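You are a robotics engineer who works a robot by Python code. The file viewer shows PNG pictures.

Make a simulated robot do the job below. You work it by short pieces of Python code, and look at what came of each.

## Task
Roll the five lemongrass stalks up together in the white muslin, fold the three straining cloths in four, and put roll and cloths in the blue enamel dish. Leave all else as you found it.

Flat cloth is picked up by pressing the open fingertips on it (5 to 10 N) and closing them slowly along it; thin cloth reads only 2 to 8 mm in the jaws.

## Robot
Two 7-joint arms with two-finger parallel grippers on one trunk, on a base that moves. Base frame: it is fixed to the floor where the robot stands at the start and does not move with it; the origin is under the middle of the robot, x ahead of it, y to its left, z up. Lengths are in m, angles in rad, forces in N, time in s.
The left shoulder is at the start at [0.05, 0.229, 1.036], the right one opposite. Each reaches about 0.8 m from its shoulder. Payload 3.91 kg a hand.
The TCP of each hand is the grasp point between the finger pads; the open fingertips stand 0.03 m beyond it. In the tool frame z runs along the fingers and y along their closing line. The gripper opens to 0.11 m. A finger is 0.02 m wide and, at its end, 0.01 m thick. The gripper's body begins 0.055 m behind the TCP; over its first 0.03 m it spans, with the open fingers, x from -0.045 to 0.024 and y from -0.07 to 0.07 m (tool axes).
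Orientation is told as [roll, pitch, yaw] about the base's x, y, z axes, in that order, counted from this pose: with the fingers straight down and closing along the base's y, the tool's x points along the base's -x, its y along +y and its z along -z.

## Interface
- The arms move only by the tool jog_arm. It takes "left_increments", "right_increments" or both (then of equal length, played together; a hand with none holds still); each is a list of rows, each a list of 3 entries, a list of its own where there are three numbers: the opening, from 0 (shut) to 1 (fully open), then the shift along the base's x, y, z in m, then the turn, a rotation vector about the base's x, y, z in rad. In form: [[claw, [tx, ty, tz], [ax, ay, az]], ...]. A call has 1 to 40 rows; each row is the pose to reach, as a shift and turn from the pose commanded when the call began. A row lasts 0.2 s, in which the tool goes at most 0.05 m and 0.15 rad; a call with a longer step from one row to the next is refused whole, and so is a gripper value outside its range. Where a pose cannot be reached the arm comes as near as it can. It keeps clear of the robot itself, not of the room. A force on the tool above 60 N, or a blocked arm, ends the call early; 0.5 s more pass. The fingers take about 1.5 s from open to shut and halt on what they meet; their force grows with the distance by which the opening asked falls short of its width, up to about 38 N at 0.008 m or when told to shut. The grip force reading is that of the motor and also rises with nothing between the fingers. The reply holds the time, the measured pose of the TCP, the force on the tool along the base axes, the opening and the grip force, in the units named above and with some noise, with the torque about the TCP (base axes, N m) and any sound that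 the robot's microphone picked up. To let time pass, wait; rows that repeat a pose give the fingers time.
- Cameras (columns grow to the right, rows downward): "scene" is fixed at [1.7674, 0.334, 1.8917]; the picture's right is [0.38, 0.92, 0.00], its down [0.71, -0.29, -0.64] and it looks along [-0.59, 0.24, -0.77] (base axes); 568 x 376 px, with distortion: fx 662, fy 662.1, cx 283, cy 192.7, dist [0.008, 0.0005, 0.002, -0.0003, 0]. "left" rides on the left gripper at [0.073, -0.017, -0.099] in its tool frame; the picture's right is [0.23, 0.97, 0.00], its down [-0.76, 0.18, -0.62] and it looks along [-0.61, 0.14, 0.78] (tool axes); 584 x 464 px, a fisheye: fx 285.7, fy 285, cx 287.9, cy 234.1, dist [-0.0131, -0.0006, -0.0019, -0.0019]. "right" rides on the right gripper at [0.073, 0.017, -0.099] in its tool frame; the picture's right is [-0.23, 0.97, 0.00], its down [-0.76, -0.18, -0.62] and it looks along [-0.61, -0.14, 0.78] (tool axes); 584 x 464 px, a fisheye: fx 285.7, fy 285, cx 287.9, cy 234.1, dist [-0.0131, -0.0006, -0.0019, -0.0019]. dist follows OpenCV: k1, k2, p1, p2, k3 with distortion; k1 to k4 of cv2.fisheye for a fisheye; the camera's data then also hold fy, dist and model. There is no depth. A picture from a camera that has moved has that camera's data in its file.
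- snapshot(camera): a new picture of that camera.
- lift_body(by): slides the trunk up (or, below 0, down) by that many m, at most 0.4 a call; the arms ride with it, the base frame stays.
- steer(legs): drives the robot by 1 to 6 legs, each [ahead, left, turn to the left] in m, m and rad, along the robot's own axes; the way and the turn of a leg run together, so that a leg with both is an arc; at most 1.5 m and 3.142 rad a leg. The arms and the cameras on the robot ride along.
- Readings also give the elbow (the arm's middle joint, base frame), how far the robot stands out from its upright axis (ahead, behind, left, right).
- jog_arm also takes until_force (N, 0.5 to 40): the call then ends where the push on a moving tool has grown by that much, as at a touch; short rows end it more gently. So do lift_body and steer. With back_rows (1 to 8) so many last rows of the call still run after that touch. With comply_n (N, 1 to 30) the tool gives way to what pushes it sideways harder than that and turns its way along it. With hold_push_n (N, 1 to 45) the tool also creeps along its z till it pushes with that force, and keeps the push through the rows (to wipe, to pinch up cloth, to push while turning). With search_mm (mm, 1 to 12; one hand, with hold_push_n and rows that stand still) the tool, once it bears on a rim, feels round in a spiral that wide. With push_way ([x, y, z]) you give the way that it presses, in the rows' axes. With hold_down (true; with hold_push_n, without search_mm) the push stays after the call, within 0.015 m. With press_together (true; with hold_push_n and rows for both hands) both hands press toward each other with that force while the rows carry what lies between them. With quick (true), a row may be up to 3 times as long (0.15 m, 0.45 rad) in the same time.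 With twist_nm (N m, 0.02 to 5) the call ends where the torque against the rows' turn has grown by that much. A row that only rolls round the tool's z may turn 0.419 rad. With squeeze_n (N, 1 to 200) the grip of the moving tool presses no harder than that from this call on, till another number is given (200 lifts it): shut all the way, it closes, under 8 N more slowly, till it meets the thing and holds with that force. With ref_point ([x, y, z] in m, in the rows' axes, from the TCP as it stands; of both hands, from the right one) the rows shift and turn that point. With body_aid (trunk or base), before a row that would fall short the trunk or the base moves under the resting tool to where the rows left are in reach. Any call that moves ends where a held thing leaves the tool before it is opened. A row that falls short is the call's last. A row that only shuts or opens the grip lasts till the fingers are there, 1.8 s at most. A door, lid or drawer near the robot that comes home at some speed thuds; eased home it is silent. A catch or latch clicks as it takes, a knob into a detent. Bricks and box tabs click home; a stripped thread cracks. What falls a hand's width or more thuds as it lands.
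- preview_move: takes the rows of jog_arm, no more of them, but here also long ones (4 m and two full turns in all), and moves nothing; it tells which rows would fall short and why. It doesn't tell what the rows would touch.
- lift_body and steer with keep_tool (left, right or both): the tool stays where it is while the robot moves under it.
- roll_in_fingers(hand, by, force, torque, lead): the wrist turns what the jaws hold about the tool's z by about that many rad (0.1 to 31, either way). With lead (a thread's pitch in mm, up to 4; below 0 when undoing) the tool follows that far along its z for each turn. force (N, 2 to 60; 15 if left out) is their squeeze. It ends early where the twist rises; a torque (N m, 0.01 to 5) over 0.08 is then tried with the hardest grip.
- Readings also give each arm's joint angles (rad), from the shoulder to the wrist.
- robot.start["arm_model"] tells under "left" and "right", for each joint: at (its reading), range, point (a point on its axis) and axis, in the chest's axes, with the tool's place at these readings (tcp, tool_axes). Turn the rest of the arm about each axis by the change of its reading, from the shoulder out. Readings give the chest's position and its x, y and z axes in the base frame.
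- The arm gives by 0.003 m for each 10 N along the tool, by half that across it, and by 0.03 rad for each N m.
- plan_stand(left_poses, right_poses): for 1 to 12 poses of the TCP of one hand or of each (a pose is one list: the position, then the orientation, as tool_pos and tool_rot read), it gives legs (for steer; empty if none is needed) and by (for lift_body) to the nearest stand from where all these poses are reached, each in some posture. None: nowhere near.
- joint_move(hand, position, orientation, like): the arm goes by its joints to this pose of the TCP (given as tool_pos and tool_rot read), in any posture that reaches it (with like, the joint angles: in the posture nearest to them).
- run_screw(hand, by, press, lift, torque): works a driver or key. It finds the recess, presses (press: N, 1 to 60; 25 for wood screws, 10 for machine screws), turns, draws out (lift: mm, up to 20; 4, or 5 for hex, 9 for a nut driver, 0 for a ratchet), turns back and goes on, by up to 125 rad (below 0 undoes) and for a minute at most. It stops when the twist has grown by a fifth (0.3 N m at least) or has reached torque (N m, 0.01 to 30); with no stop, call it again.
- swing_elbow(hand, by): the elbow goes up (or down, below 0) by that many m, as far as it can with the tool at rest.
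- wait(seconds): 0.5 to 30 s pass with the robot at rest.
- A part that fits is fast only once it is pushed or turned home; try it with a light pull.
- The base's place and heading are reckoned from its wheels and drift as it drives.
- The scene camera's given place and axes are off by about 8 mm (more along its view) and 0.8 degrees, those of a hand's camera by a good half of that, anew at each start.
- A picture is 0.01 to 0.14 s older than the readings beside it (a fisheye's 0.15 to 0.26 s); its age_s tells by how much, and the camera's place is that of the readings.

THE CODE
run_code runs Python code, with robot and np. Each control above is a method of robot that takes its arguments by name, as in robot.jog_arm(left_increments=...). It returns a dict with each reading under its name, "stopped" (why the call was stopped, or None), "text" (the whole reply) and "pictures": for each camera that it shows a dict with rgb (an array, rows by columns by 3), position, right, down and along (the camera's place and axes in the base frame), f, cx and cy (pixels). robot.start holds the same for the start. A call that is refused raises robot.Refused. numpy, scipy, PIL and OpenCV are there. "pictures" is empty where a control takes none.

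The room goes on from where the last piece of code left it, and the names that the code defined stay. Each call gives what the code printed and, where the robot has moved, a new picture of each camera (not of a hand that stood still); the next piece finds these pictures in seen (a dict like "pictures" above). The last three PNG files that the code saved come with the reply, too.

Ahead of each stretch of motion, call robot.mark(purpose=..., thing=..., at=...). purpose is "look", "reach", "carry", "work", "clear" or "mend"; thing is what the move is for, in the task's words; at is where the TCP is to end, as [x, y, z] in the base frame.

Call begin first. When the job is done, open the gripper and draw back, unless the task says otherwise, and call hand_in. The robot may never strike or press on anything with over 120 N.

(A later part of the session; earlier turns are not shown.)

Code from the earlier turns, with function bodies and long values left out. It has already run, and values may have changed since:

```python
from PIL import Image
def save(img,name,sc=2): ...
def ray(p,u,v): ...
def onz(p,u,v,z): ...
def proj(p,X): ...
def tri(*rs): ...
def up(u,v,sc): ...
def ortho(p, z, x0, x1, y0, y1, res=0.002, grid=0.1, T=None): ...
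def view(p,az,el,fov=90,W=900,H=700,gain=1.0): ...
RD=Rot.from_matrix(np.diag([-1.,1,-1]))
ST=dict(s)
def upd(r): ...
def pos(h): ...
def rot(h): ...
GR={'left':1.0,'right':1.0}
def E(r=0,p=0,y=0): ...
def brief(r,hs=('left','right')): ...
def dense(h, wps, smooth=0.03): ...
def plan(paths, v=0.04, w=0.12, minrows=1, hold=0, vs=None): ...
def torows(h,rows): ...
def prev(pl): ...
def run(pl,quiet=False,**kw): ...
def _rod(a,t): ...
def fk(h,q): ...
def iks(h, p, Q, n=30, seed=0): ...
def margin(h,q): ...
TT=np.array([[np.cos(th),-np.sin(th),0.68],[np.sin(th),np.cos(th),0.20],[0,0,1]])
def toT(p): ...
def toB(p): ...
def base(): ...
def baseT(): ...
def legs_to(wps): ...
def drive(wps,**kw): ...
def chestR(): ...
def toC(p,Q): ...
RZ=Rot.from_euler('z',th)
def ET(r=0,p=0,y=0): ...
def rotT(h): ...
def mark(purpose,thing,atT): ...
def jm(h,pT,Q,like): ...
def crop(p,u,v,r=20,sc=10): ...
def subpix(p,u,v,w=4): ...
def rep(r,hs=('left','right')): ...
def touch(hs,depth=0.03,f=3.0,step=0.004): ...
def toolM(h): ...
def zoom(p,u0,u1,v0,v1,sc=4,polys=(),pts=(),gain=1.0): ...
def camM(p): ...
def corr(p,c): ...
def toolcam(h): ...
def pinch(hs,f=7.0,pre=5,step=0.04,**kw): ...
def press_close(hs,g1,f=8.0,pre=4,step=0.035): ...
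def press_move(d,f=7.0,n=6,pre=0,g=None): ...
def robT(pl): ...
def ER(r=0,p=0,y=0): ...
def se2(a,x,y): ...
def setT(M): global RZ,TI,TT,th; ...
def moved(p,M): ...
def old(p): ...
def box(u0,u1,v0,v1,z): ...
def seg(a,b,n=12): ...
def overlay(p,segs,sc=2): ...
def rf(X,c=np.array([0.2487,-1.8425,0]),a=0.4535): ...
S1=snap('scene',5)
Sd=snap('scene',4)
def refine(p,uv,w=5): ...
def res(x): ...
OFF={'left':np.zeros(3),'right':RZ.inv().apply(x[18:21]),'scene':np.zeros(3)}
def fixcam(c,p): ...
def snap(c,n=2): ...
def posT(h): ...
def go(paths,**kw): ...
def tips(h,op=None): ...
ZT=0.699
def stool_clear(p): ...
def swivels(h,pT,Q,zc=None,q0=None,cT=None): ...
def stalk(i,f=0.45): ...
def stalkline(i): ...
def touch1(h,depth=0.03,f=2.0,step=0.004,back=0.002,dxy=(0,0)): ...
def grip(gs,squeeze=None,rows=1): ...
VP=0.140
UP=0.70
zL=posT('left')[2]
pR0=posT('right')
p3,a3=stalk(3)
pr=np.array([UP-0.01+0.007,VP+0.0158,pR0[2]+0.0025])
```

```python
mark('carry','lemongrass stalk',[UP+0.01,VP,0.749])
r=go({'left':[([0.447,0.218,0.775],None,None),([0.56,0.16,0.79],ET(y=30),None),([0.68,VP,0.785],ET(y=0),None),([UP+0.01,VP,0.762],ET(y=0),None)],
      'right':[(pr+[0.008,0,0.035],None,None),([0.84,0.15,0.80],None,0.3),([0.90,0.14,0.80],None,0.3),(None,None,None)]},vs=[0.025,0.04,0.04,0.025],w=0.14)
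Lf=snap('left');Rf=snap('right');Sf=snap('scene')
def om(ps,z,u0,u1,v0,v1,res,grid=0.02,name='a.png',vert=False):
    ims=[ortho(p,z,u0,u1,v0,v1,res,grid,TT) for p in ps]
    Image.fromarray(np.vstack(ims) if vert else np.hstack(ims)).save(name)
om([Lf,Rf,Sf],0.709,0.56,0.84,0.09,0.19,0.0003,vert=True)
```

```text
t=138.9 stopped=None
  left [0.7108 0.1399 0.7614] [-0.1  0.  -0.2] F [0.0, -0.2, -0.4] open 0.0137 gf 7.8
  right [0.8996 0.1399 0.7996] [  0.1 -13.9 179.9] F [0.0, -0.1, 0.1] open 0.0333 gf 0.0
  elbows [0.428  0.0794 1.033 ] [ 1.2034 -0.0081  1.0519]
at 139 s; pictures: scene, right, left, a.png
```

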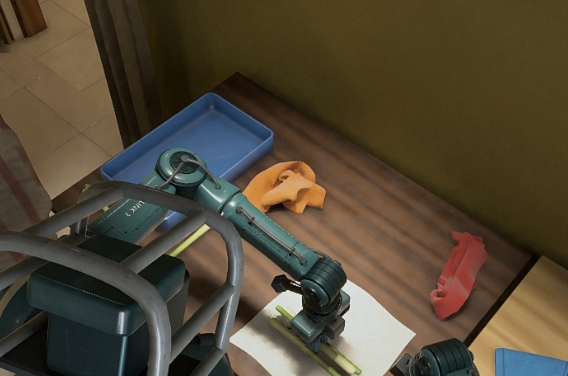

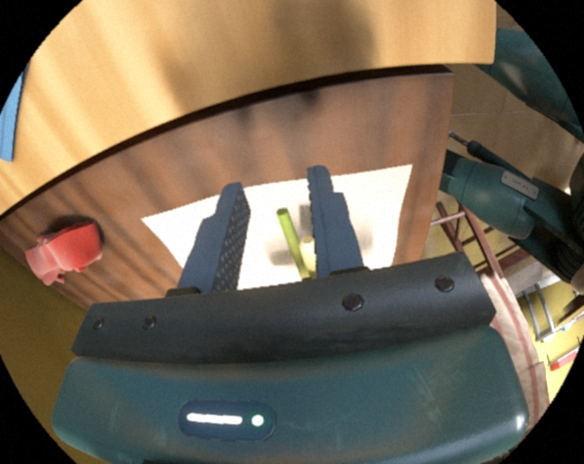

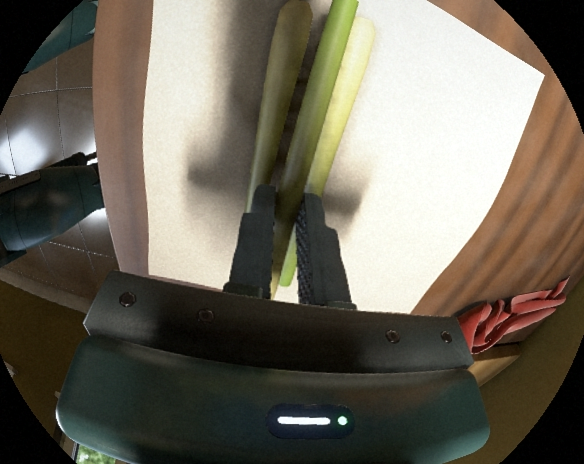

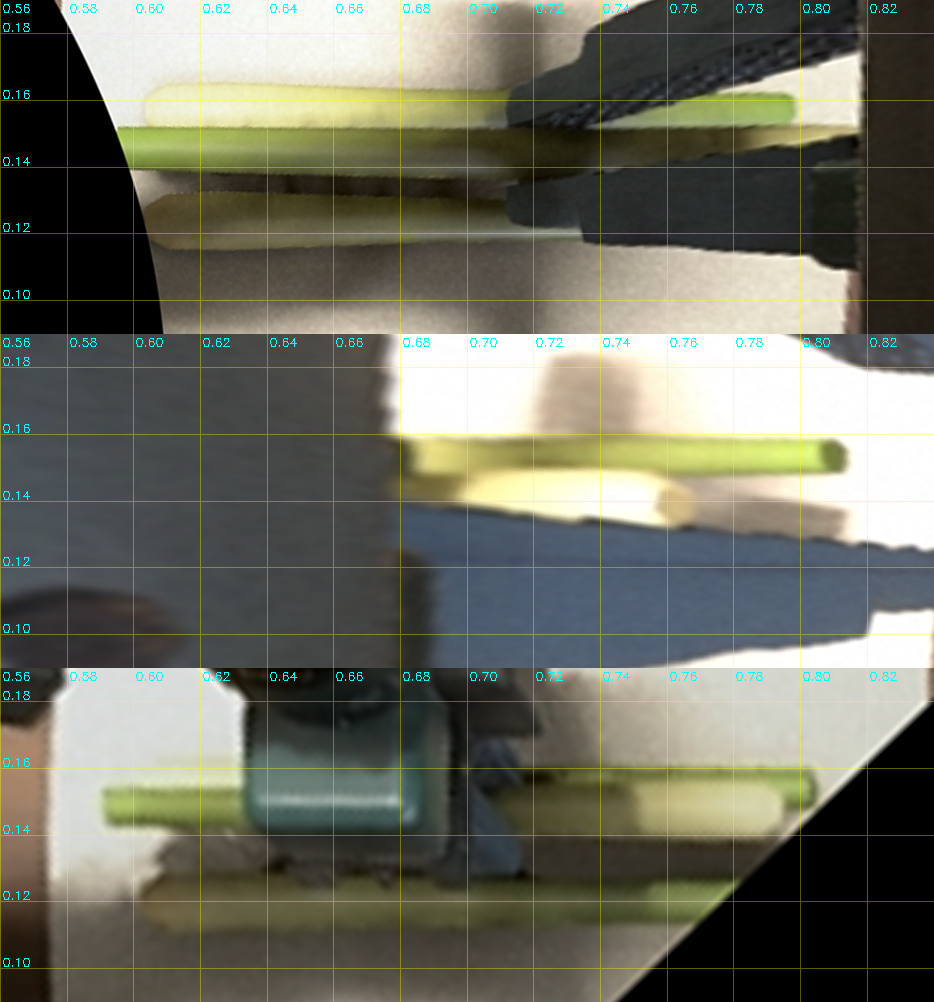

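```python
r=go({'left':[([UP+0.011,0.1405,0.7462],ET(y=0),None)]},v=0.01,check=False)
r=grip({'left':0.21})
Lf=snap('left');om([Lf],0.708,0.56,0.84,0.09,0.19,0.0003)
```

```text
t=139.7 stopped=None
  left [0.7103 0.141  0.747 ] [ 0.   0.  -0.1] F [-0.1, 0.0, -0.4] open 0.0137 gf 7.4
  elbows [0.4299 0.0787 1.0252] [ 1.2034 -0.0081  1.0519]
t=140.3 stopped=None
  left [0.7103 0.1411 0.7468] [ 0.   0.  -0.1] F [0.0, 0.1, -0.4] open 0.0227 gf 0.0
at 140 s; pictures: scene, left, a.png
```

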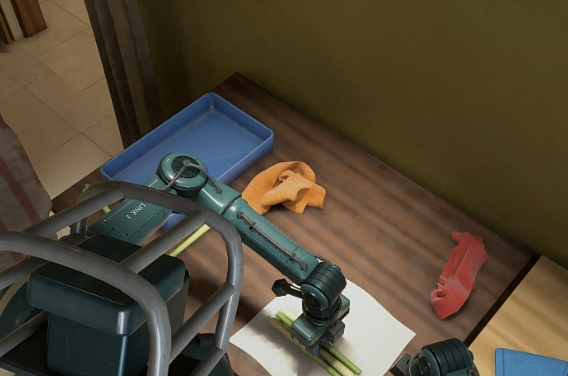

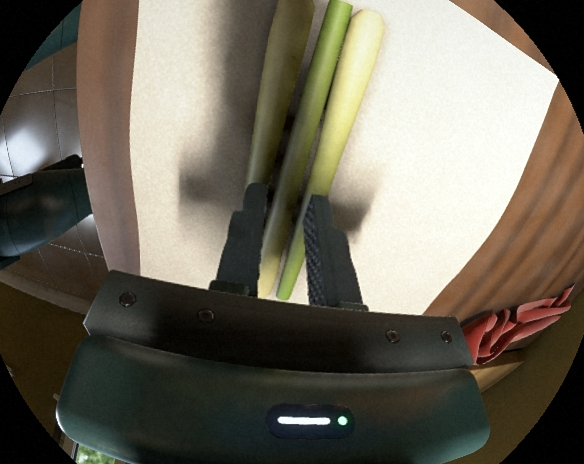

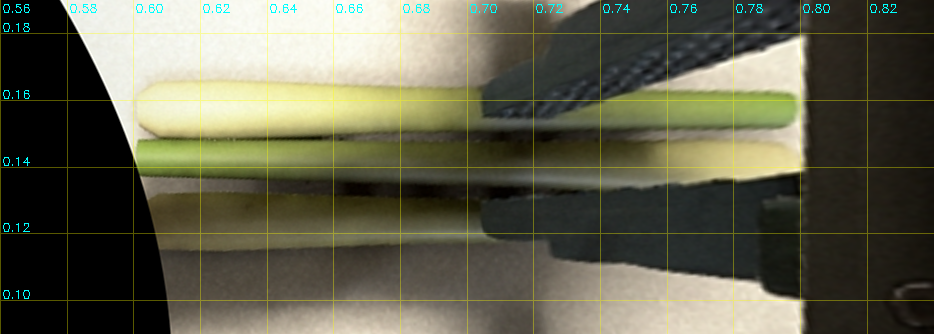

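```python
p2,a2=stalk(2)
mark('reach','lemongrass stalk',[*p2,0.733])
r=go({'left':[([0.708,0.141,0.78],None,0.21),([0.44,0.145,0.80],ET(y=65),0.3)]},vs=[0.025,0.045],w=0.14)
r=drive([(0.86,-0.264,90)])
r=go({'left':[([0.36,p2[1],0.79],ET(y=a2+180),0.3),([*p2,0.76],None,0.3)]},vs=[0.04,0.025])
Lf=snap('left');Image.fromarray(zoom(Lf,100,500,0,300,3,tips('left')+[stalkline(2),stalkline(1)])).save('a.png')
```

```text
t=143.1 stopped=None
  left [0.4409 0.1456 0.8007] [ 0.2  0.2 65.1] F [0.7, 0.8, 0.0] open 0.0322 gf 0.0
  # the left forearm leant on something, up to 19 N
  elbows [ 0.2417 -0.0647  1.0702] [ 1.2034 -0.0081  1.0519]
legs [[-0.001, -0.118, -0.006]]
t=145.7 stopped=stopped in leg 1: the robot was blocked (the scanner: something stands in the base's way); the commanded pose is now the measured one
  left [0.8081 0.5025 0.8002] [ 0.2  0.2 94.3] F [0.0, 0.0, -0.2] open 0.0322 gf 0.1 elb [0.7371, 0.222, 1.07]
  right [1.2162 0.7236 0.7981] [   0.1  -13.9 -150.8] F [0.0, -0.1, 0.4] open 0.0333 gf 0.0 elb [1.5479, 0.742, 1.0521]
  # the left forearm leant on something, up to 21 N
  # stops so far: 1
  # stopped in leg 1: the robot was blocked (the scanner: something stands in the base's way); the commanded pose is now the measured one
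base (array([ 0.746 , -0.2559]), np.float64(90.33358762331588)) [0.46, 0.3, 0.56, 0.52]
t=147.3 stopped=stopped in row 4 (left hand): the arm was blocked; the commanded pose is now the measured one
  left [0.4249 0.1471 0.8   ] [ 0.5  0.1 74.2] F [-0.1, -0.1, 0.4] open 0.0322 gf 0.0
  # the left forearm leant on something, up to 29 N
  # stops so far: 2
  # stopped in row 4 (left hand): the arm was blocked; the commanded pose is now the measured one
  elbows [ 0.2394 -0.0748  1.0701] [ 1.2065 -0.0087  1.052 ]
at 148 s; pictures: scene, right, left, a.png
```

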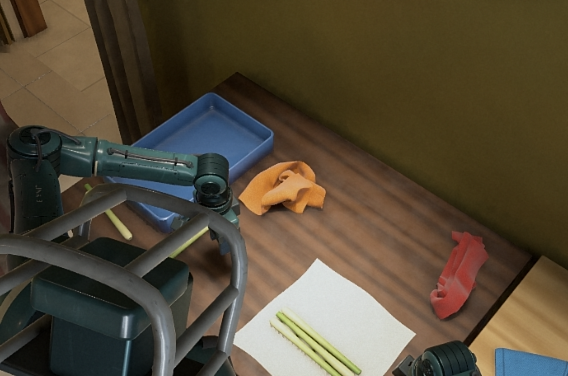

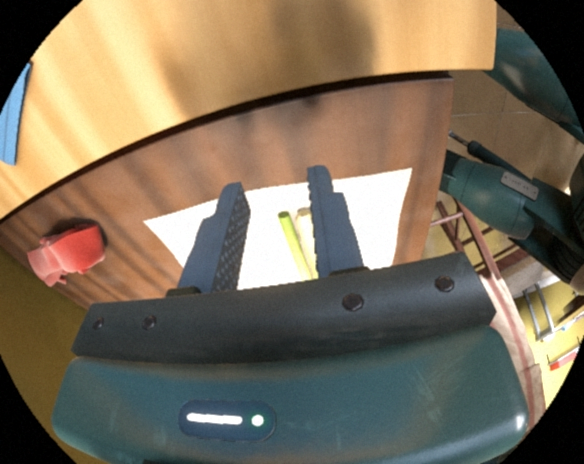

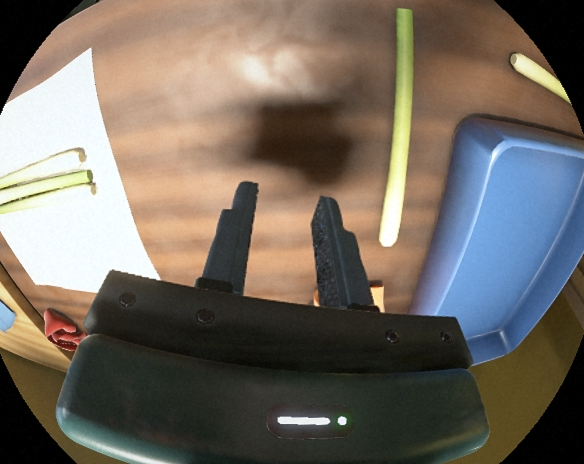

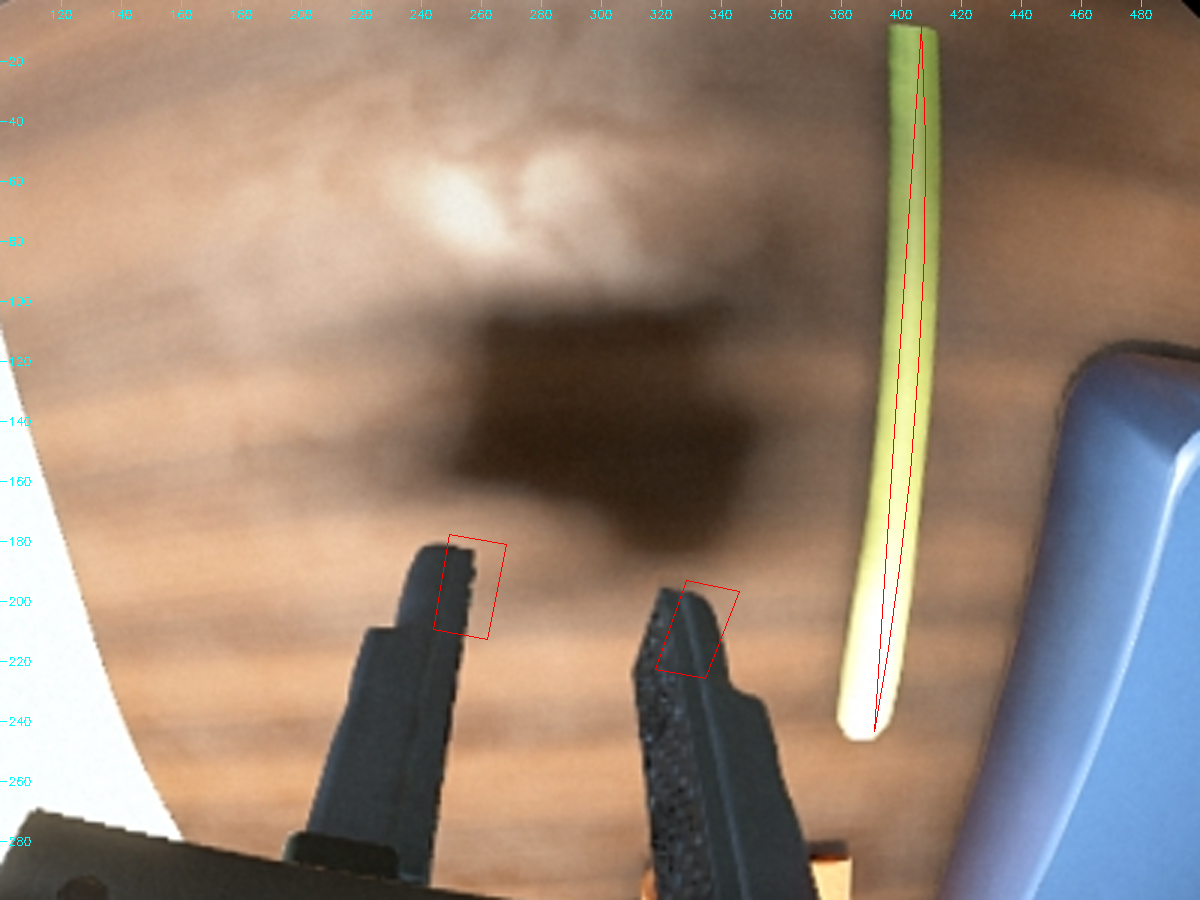

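```python
def seg_clear(a,b):
    A=np.array([0.185,-0.08]);B=np.array([0.27,-0.42]);C0=np.array([-0.2,-0.08])
    P=np.linspace(a[:2],b[:2],12); best=9
    for s0,s1 in((A,B),(A,C0)):
        t=np.clip((P-s0)@(s1-s0)/((s1-s0)@(s1-s0)),0,1); best=min(best,np.linalg.norm(P-s0-t[:,None]*(s1-s0),axis=1).min())
    inside=(P[:,1]<-0.08)&(P[:,0]<0.185+(-0.08-P[:,1])*0.25)
    return -best if inside.any() else best
def left_clear(pB,Q,cT=None,zc=None):
    C=chestR();c=np.array(ST['chest position'],float)
    if cT is not None: c[:2]=toB(np.array(cT))
    if zc: c[2]=zc
    sh=toT(c+C.apply([0.05,0.229,0])); wr=toT(pB-(Q*RD).as_matrix()[:,2]*0.19)
    d=np.linalg.norm(wr-sh);n=(wr-sh)/d; a=(0.3106**2-0.3007**2+d*d)/(2*d); rr=np.sqrt(max(0.3106**2-a*a,0))
    o=np.cross([0,0,1],n);o/=np.linalg.norm(o);u_=np.cross(n,o);best=9
    for sw in np.radians([-15,0,15,30]):
        el=sh+n*a+rr*(o*np.cos(sw)+u_*np.sin(sw)); best=min(best,seg_clear(sh,el),seg_clear(el,wr))
    return best
def guard(r):
    if r['stopped'] or 'leant' in r['text']: raise RuntimeError('stop: %s'%r['stopped'])
    return r
def go(paths,check=True,v=0.04,w=0.12,vs=None,hold=0,minrows=1,quiet=False,soft=False,minclear=0.085,**kw):
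    pb={h:[((None if x[0] is None else toB(np.array(x[0],float)+OFF[h])),)+tuple(x[1:]) for x in wp] for h,wp in paths.items()}
    pl=plan(pb,v=v,w=w,vs=vs,hold=hold,minrows=minrows)
    if 'left' in pl and minclear:
        cl=min(left_clear(p,q) for g,p,q in pl['left'])
        if cl<minclear: raise RuntimeError('stool clearance %.3f'%cl)
    if check:
        n=len(next(iter(pl.values()))); idx=np.unique(np.linspace(0,n-1,min(n,40)).round().astype(int))
        t=robot.preview_move(**{h+'_increments':torows(h,[rw[i] for i in idx]) for h,rw in pl.items()})['text']
        if 'every row is in reach' not in t:
            print('NOT RUN:',t); raise RuntimeError('preview')
    r=run(pl,quiet=True,**kw)
    if not quiet: rep(r,list(paths)); print('  elbows',toT(ST['left_elbow']),toT(ST['right_elbow']))
    if not soft: guard(r)
    return r
_drive=drive
def drive(wps,**kw): return guard(_drive(wps,**kw))
print('now',left_clear(pos('left'),rot('left')))
for cT in[(0.84,-0.34),(0.87,-0.34)]:
    print(cT,[round(left_clear(toB(np.array(p)),Q,cT),3) for p,Q in[([.339,.144,.733],ET(y=90)),([.339,.144,.79],ET(y=90)),([.2,.056,.733],E(0,0,0)*ET()*E(0,12,0)),([.2,.056,.79],ET()*E(0,12,0)),([.3,.08,.8],ET()*E(0,12,0))]])
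mark('mend','left arm off the stool',[0.53,0.22,0.80])
r=go({'left':[([0.53,0.22,0.80],ET(y=85),None)]},v=0.03,minclear=0,soft=True)
Sg=snap('scene',3)
Image.fromarray(np.hstack([zoom(p,0,150,90,376,3,gain=1.5) for p in(Sd,Sf,Sg)])).save('a.png')
```

```text
now 0.05379465707755784
(0.84, -0.34) [np.float64(0.146), np.float64(0.133), np.float64(0.091), np.float64(0.086), np.float64(0.093)]
(0.87, -0.34) [np.float64(0.178), np.float64(0.163), np.float64(0.105), np.float64(0.099), np.float64(0.122)]
t=149.2 stopped=None
  left [0.5291 0.2205 0.7995] [-0.2 -0.2 85. ] F [-0.1, -0.3, -0.2] open 0.0322 gf 0.0
  # the left forearm leant on something, up to 23 N
  # stops so far: 2
  elbows [0.3137 0.0209 1.0569] [ 1.2064 -0.0086  1.0511]
at 149 s; pictures: scene, left, a.png
```

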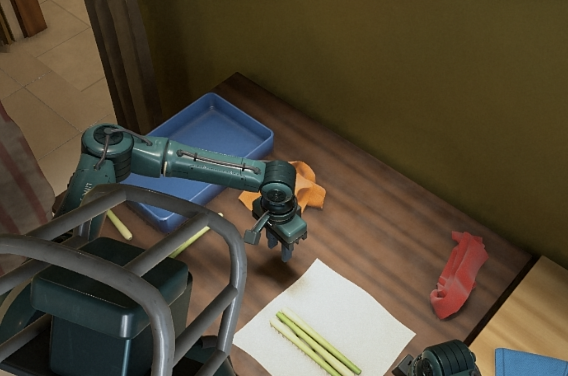

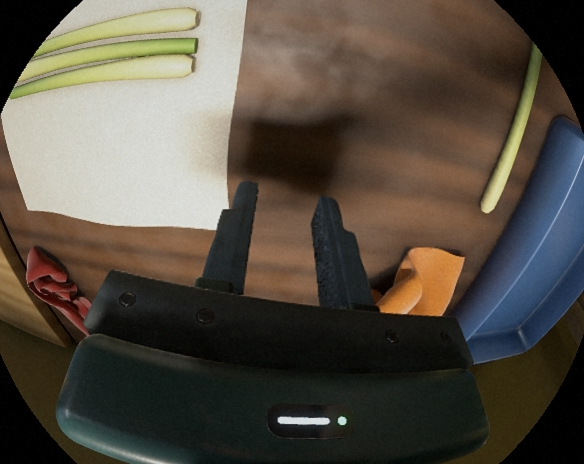

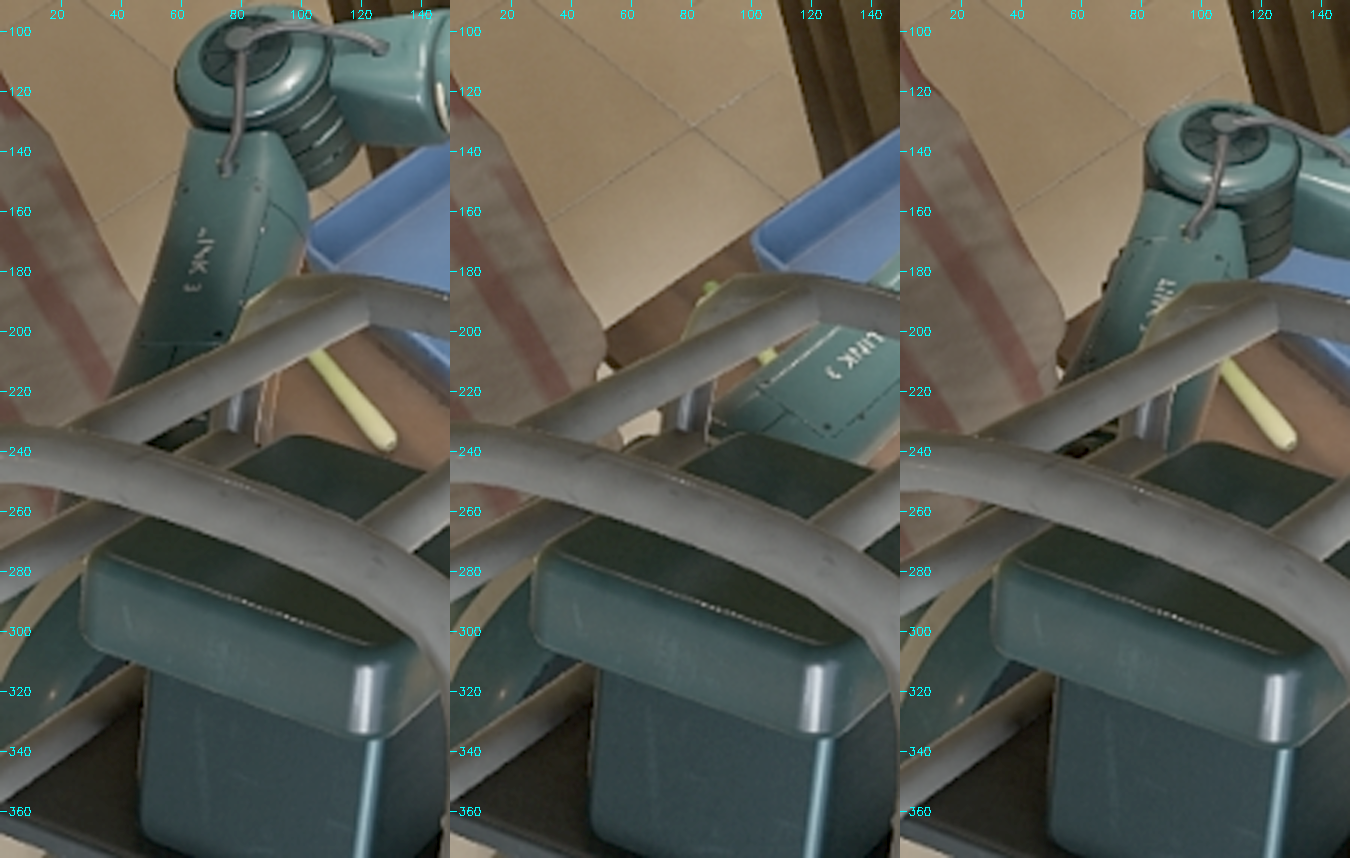

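```python
mark('reach','lemongrass stalk',[*p2,0.733])
r=drive([(0.765,-0.335,90),(0.875,-0.345,90)])
r=go({'left':[([0.37,p2[1],0.79],ET(y=a2+180),0.3),([*p2,0.762],None,0.3)]},vs=[0.045,0.025])
Lf=snap('left');Image.fromarray(zoom(Lf,100,500,0,300,3,tips('left')+[stalkline(2),stalkline(1)])).save('a.png')
Sg=snap('scene',3)
Image.fromarray(np.hstack([zoom(p,0,150,90,376,3,gain=1.5) for p in(S1,Sg)])).save('b.png')
```

```text
legs [[-0.08, -0.018, -0.004], [-0.01, -0.11, 0.0]]
t=151.6 stopped=None
  left [1.0026 0.5954 0.7987] [ -0.3  -0.1 114.2] F [-0.1, 0.0, 0.0] open 0.0322 gf 0.0 elb [0.912, 0.3159, 1.0561]
  right [1.373  0.7091 0.7981] [   0.1  -13.9 -150.9] F [0.4, 0.0, 0.5] open 0.0333 gf 0.1 elb [1.7061, 0.727, 1.0511]
  # stops so far: 2
base (array([ 0.8756, -0.3504]), np.float64(89.9325171667243)) [0.53, 0.3, 0.5, 0.52]
t=154.1 stopped=None
  left [0.3387 0.1437 0.7619] [ 0.1 -0.1 91.7] F [0.2, 0.3, -0.3] open 0.0322 gf 0.0
  # stops so far: 2
  elbows [ 0.3854 -0.1375  1.049 ] [ 1.3361 -0.0987  1.0511]
at 154 s; pictures: scene, right, left, a.png, b.png
```

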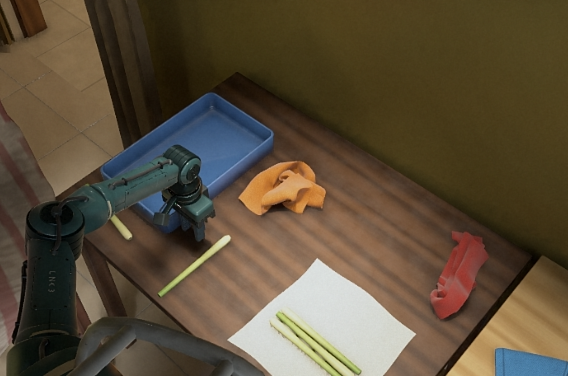

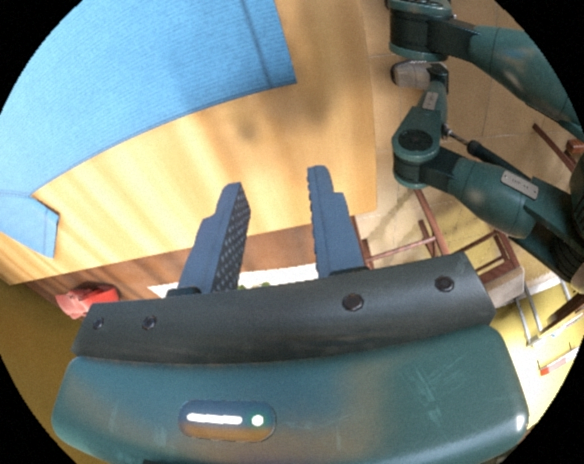

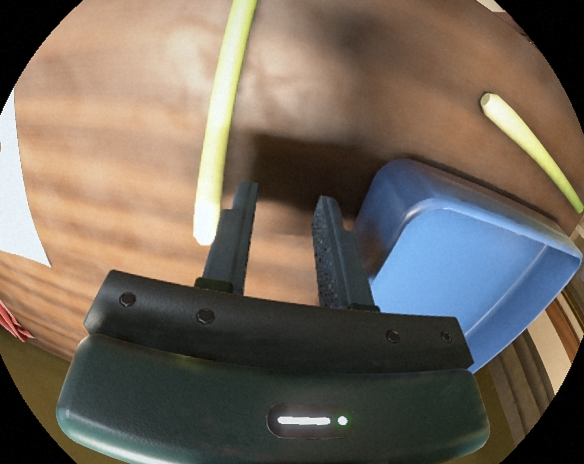

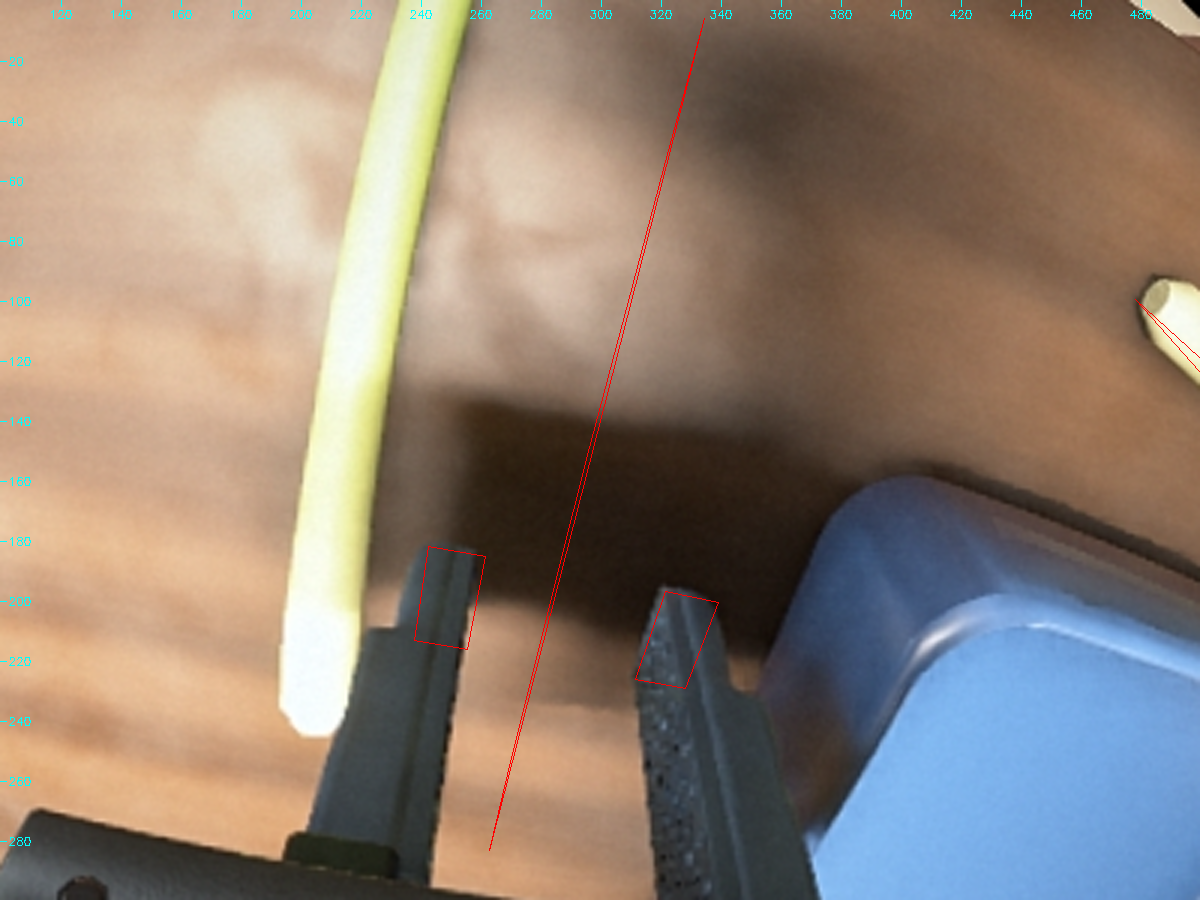

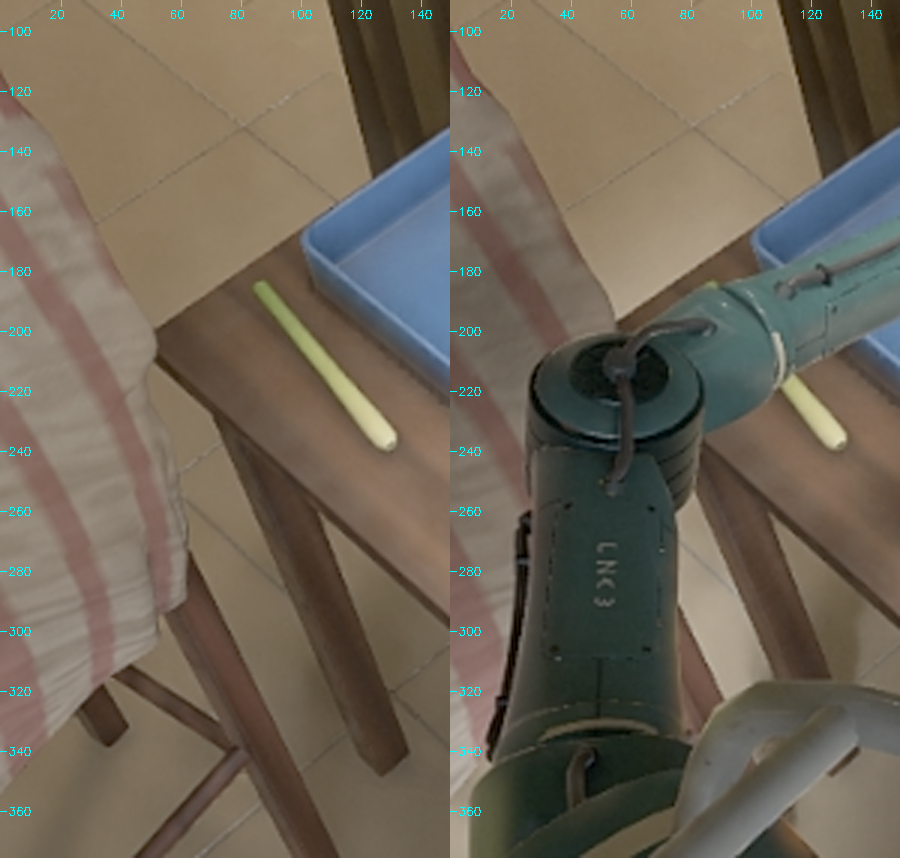

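```python
Lg=snap('left',2);Sg=snap('scene',2)
om([Lf,Lg,Sg],0.706,0.28,0.48,-0.04,0.28,0.0005)
```

```text
at 154 s; pictures: a.png
```

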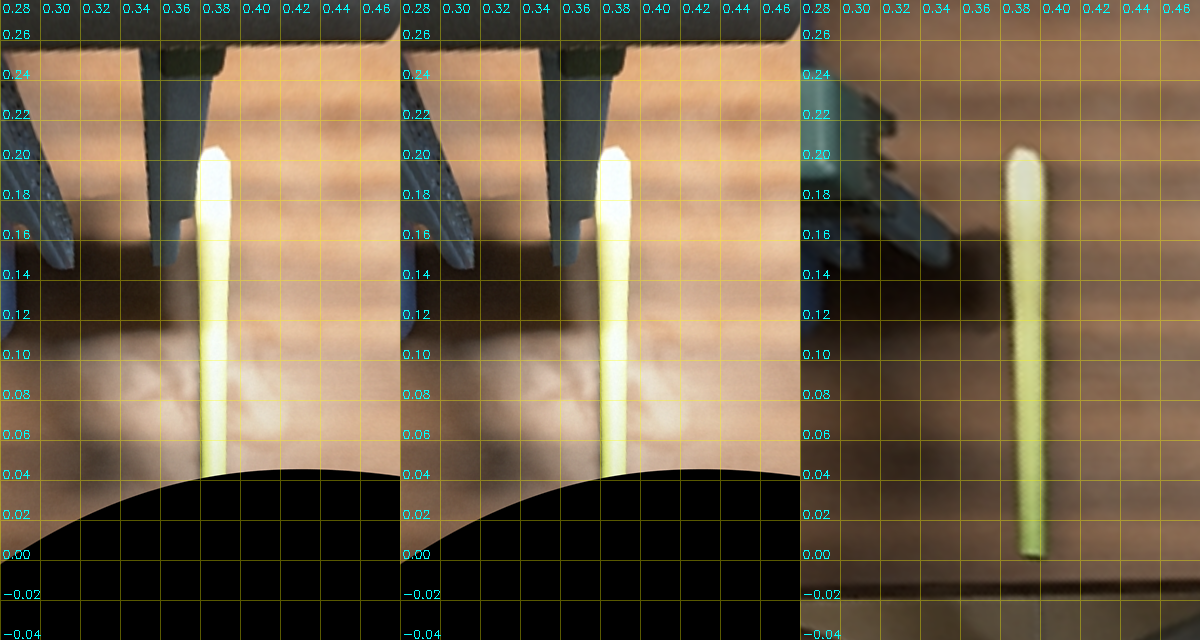

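```python
p2=np.array([0.3866,0.115])
mark('reach','lemongrass stalk',[*p2,0.733])
r=go({'left':[([*p2,0.76],ET(y=90.2),0.3),([*p2,0.733],None,0.3)]},vs=[0.025,0.014])
r=grip({'left':0.0},squeeze=8)
assert 0.010<ST['left_opening']<0.018
mark('carry','lemongrass stalk',[UP+0.005,0.132,0.748])
r=go({'left':[([0.39,0.116,0.775],None,None),([0.54,0.125,0.79],ET(y=35),None),([0.68,0.133,0.785],ET(y=0),None),([UP+0.005,0.133,0.768],ET(y=0),None)]},vs=[0.025,0.045,0.04,0.025],w=0.14)
Lf=snap('left');Sf=snap('scene')
om([Lf,Sf],0.708,0.55,0.83,0.09,0.19,0.0003,vert=True)
```

```text
t=155.8 stopped=None
  left [0.3869 0.1151 0.7439] [-0.6 -0.4 90.4] F [1.3, -4.4, 20.8] open 0.0322 gf 0.0
  # stops so far: 2
  elbows [ 0.3719 -0.162   1.048 ] [ 1.3361 -0.0987  1.0511]
t=158.2 stopped=None
  left [0.3893 0.1179 0.7438] [-0.3 -0.8 90.3] F [2.5, 1.0, 19.2] open 0.0 gf 2.6
  # stops so far: 2
Traceback (most recent call last):
  File "code59", line 6, in <module>
    assert 0.010<ST['left_opening']<0.018
           ^^^^^^^^^^^^^^^^^^^^^^^^^^^^^^
AssertionError
at 158 s; pictures: scene, left
```

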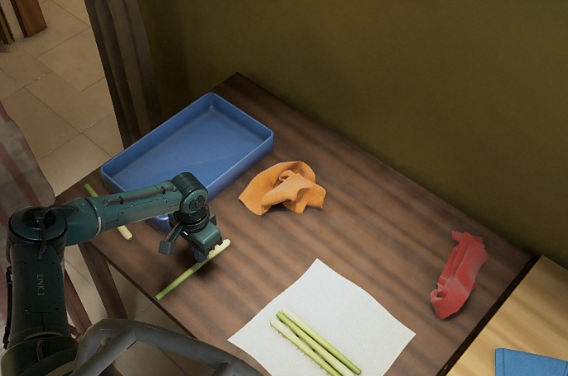

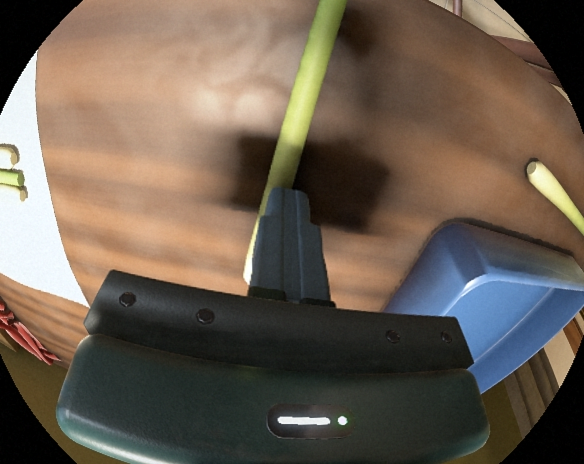

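```python
mark('mend','lemongrass stalk',[0.394,0.115,0.76])
r=go({'left':[(posT('left')+[0.0,0,0.022],ET(y=90.2),0.0),(posT('left')+[0.003,0,0.027],None,0.33)]},vs=[0.012,0.002],check=False,hold=1)
Lf=snap('left');Sf=snap('scene');om([Lf,Sf],0.706,0.28,0.48,-0.04,0.28,0.0005)
```

```text
t=159.9 stopped=None
  left [0.3896 0.1156 0.7601] [ 0.1  0.8 90.3] F [-0.1, 0.0, -0.3] open 0.0361 gf 0.1
  # stops so far: 2
  elbows [ 0.3699 -0.1631  1.0539] [ 1.3361 -0.0987  1.0511]
at 160 s; pictures: scene, left, a.png
```

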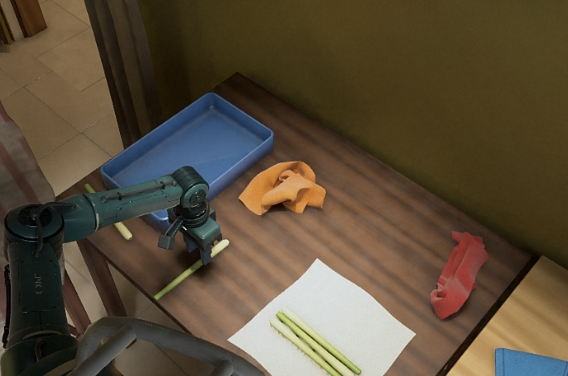

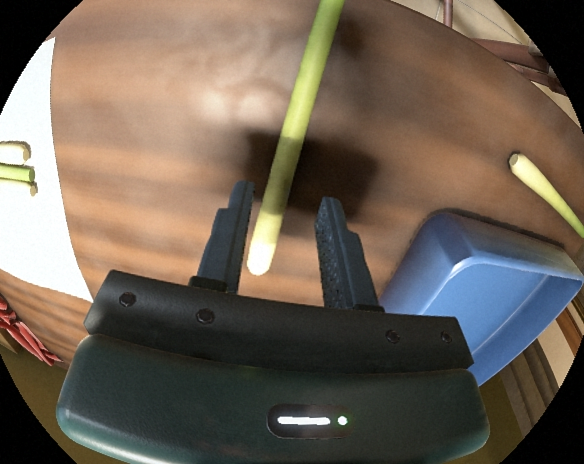

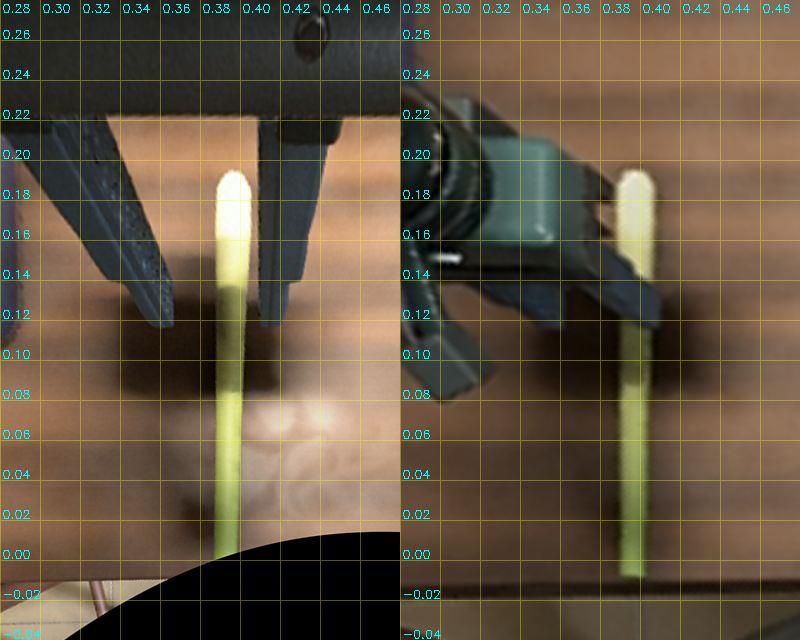

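```python
p2=np.array([0.395,0.104])
mark('reach','lemongrass stalk',[*p2,0.733])
r=go({'left':[([*p2,0.756],ET(y=89.1),None),([*p2,0.733],None,None)]},vs=[0.006,0.009])
assert abs(ST['left_ft_force'][2])<3
r=grip({'left':0.0},squeeze=8)
assert 0.010<ST['left_opening']<0.018
mark('carry','lemongrass stalk',[UP+0.005,0.132,0.748])
r=go({'left':[([0.398,0.106,0.775],None,None),([0.54,0.125,0.79],ET(y=35),None),([0.68,0.133,0.785],ET(y=0),None),([UP+0.005,0.133,0.77],ET(y=0),None)]},vs=[0.025,0.045,0.04,0.02],w=0.14)
Lf=snap('left');Sf=snap('scene')
om([Lf,Sf],0.708,0.55,0.83,0.09,0.19,0.0003,vert=True)
```

```text
t=161.6 stopped=None
  left [0.3951 0.1036 0.7336] [ 0.2  0.1 89.3] F [0.0, -0.3, 1.5] open 0.0361 gf 0.4
  # stops so far: 2
  elbows [ 0.3686 -0.168   1.0488] [ 1.3361 -0.0987  1.0511]
t=163.5 stopped=None
  left [0.3964 0.1038 0.7335] [ 0.3  0.3 89.1] F [0.7, -0.1, 2.2] open 0.0143 gf 5.1
  # stops so far: 2
t=167.2 stopped=None
  left [0.704  0.1328 0.7692] [-0.2  0.   0. ] F [0.0, 0.0, -0.5] open 0.014 gf 5.2
  # stops so far: 2
  elbows [ 0.4774 -0.0455  1.0399] [ 1.3361 -0.0985  1.0499]
at 167 s; pictures: scene, left, a.png
```

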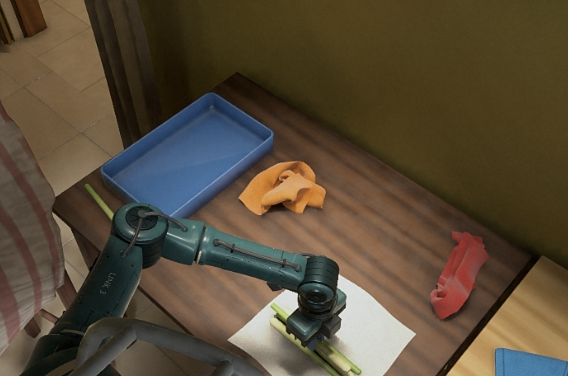

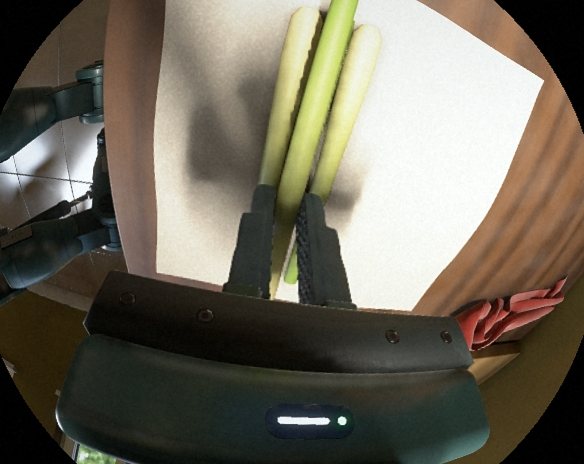

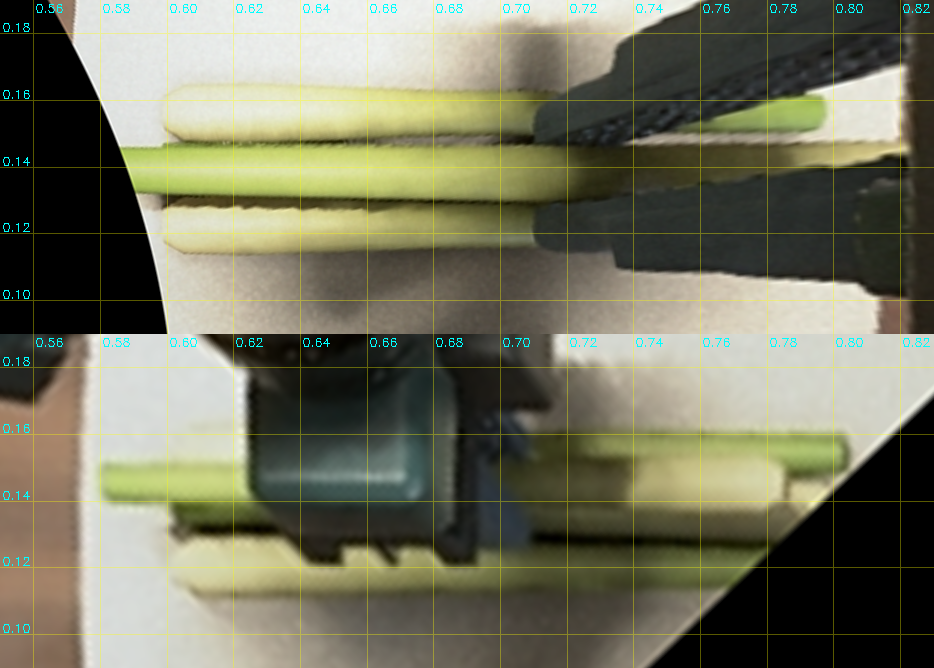

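```python
mark('carry','lemongrass stalk',[0.708,0.148,0.748])
r=go({'left':[([0.708,0.1483,0.757],ET(y=0),None)]},v=0.008,hold=1)
r=touch1('left',0.012,f=1.2,step=0.002,back=0.0005)
r=grip({'left':0.2})
Lf=snap('left');om([Lf],0.712,0.56,0.84,0.09,0.19,0.0003)
```

```text
t=168.6 stopped=None
  left [0.7079 0.1489 0.7572] [-0.2 -0.1  0. ] F [-0.1, 0.1, -0.5] open 0.014 gf 5.0
  # stops so far: 2
  elbows [ 0.49   -0.0389  1.0328] [ 1.3361 -0.0985  1.0499]
t=170.1 stopped=None
  left [0.7081 0.1485 0.7458] [-0.2  0.   0. ] F [0.2, 0.0, -0.3] open 0.014 gf 5.3
  # stops so far: 2
t=170.7 stopped=None
  left [0.7082 0.1486 0.7457] [-0.2  0.   0. ] F [0.1, 0.1, -0.2] open 0.0221 gf 0.0
  # stops so far: 2
at 171 s; pictures: scene, left, a.png
```

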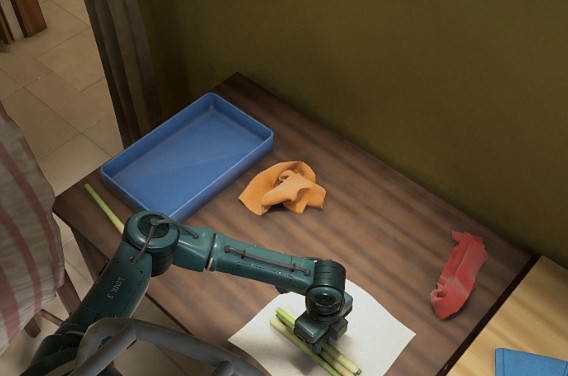

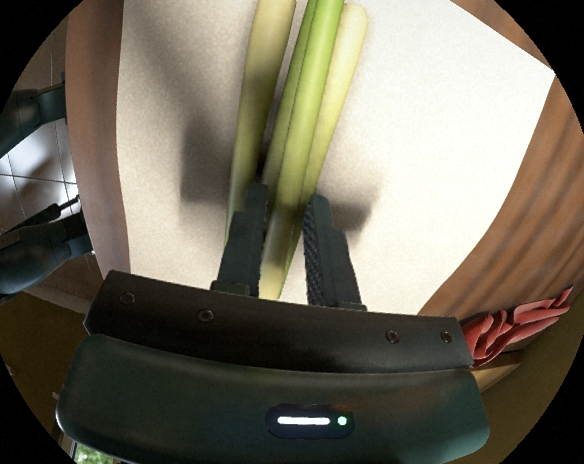

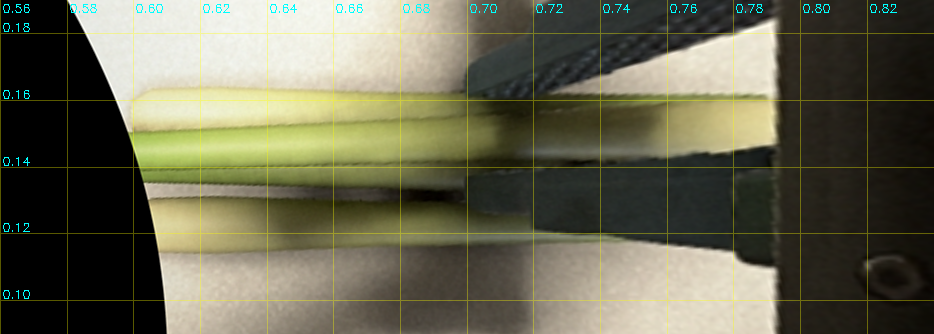

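```python
def tcp_from_tip(tip,Q): return np.array(tip,float)-RZ.inv().apply((Q*RD).as_matrix()[:,2])*0.03
p1,a1=stalk(1,0.25)
Q1=ET(y=a1-180)*E(0,12,0)
t1=tcp_from_tip([*p1,ZT+0.005],Q1);print(t1,left_clear(toB(t1),Q1),left_clear(toB(t1+[0,0,0.06]),Q1))
mark('reach','lemongrass stalk',t1)
r=go({'left':[([0.706,0.148,0.78],None,0.2),([0.40,0.08,0.81],ET(y=-4)*E(0,9,0),0.3),(t1+[0.03,0,0.065],Q1,0.3),(t1+[0.006,0,0.035],Q1,0.3)]},vs=[0.025,0.048,0.045,0.02])
Lf=snap('left');Sf=snap('scene');om([Lf,Sf],0.706,0.0,0.30,0.0,0.16,0.0004,vert=True)
```

```text
[0.1973 0.0557 0.7333] 0.10350074337824917 0.0982872551068889
t=174.2 stopped=None
  left [0.203  0.0556 0.7688] [ 0.1 11.8 -7.3] F [0.0, 0.4, -0.6] open 0.0322 gf 0.0
  # stops so far: 2
  elbows [ 0.3512 -0.2066  1.0681] [ 1.3361 -0.0985  1.0499]
at 174 s; pictures: scene, left, a.png
```

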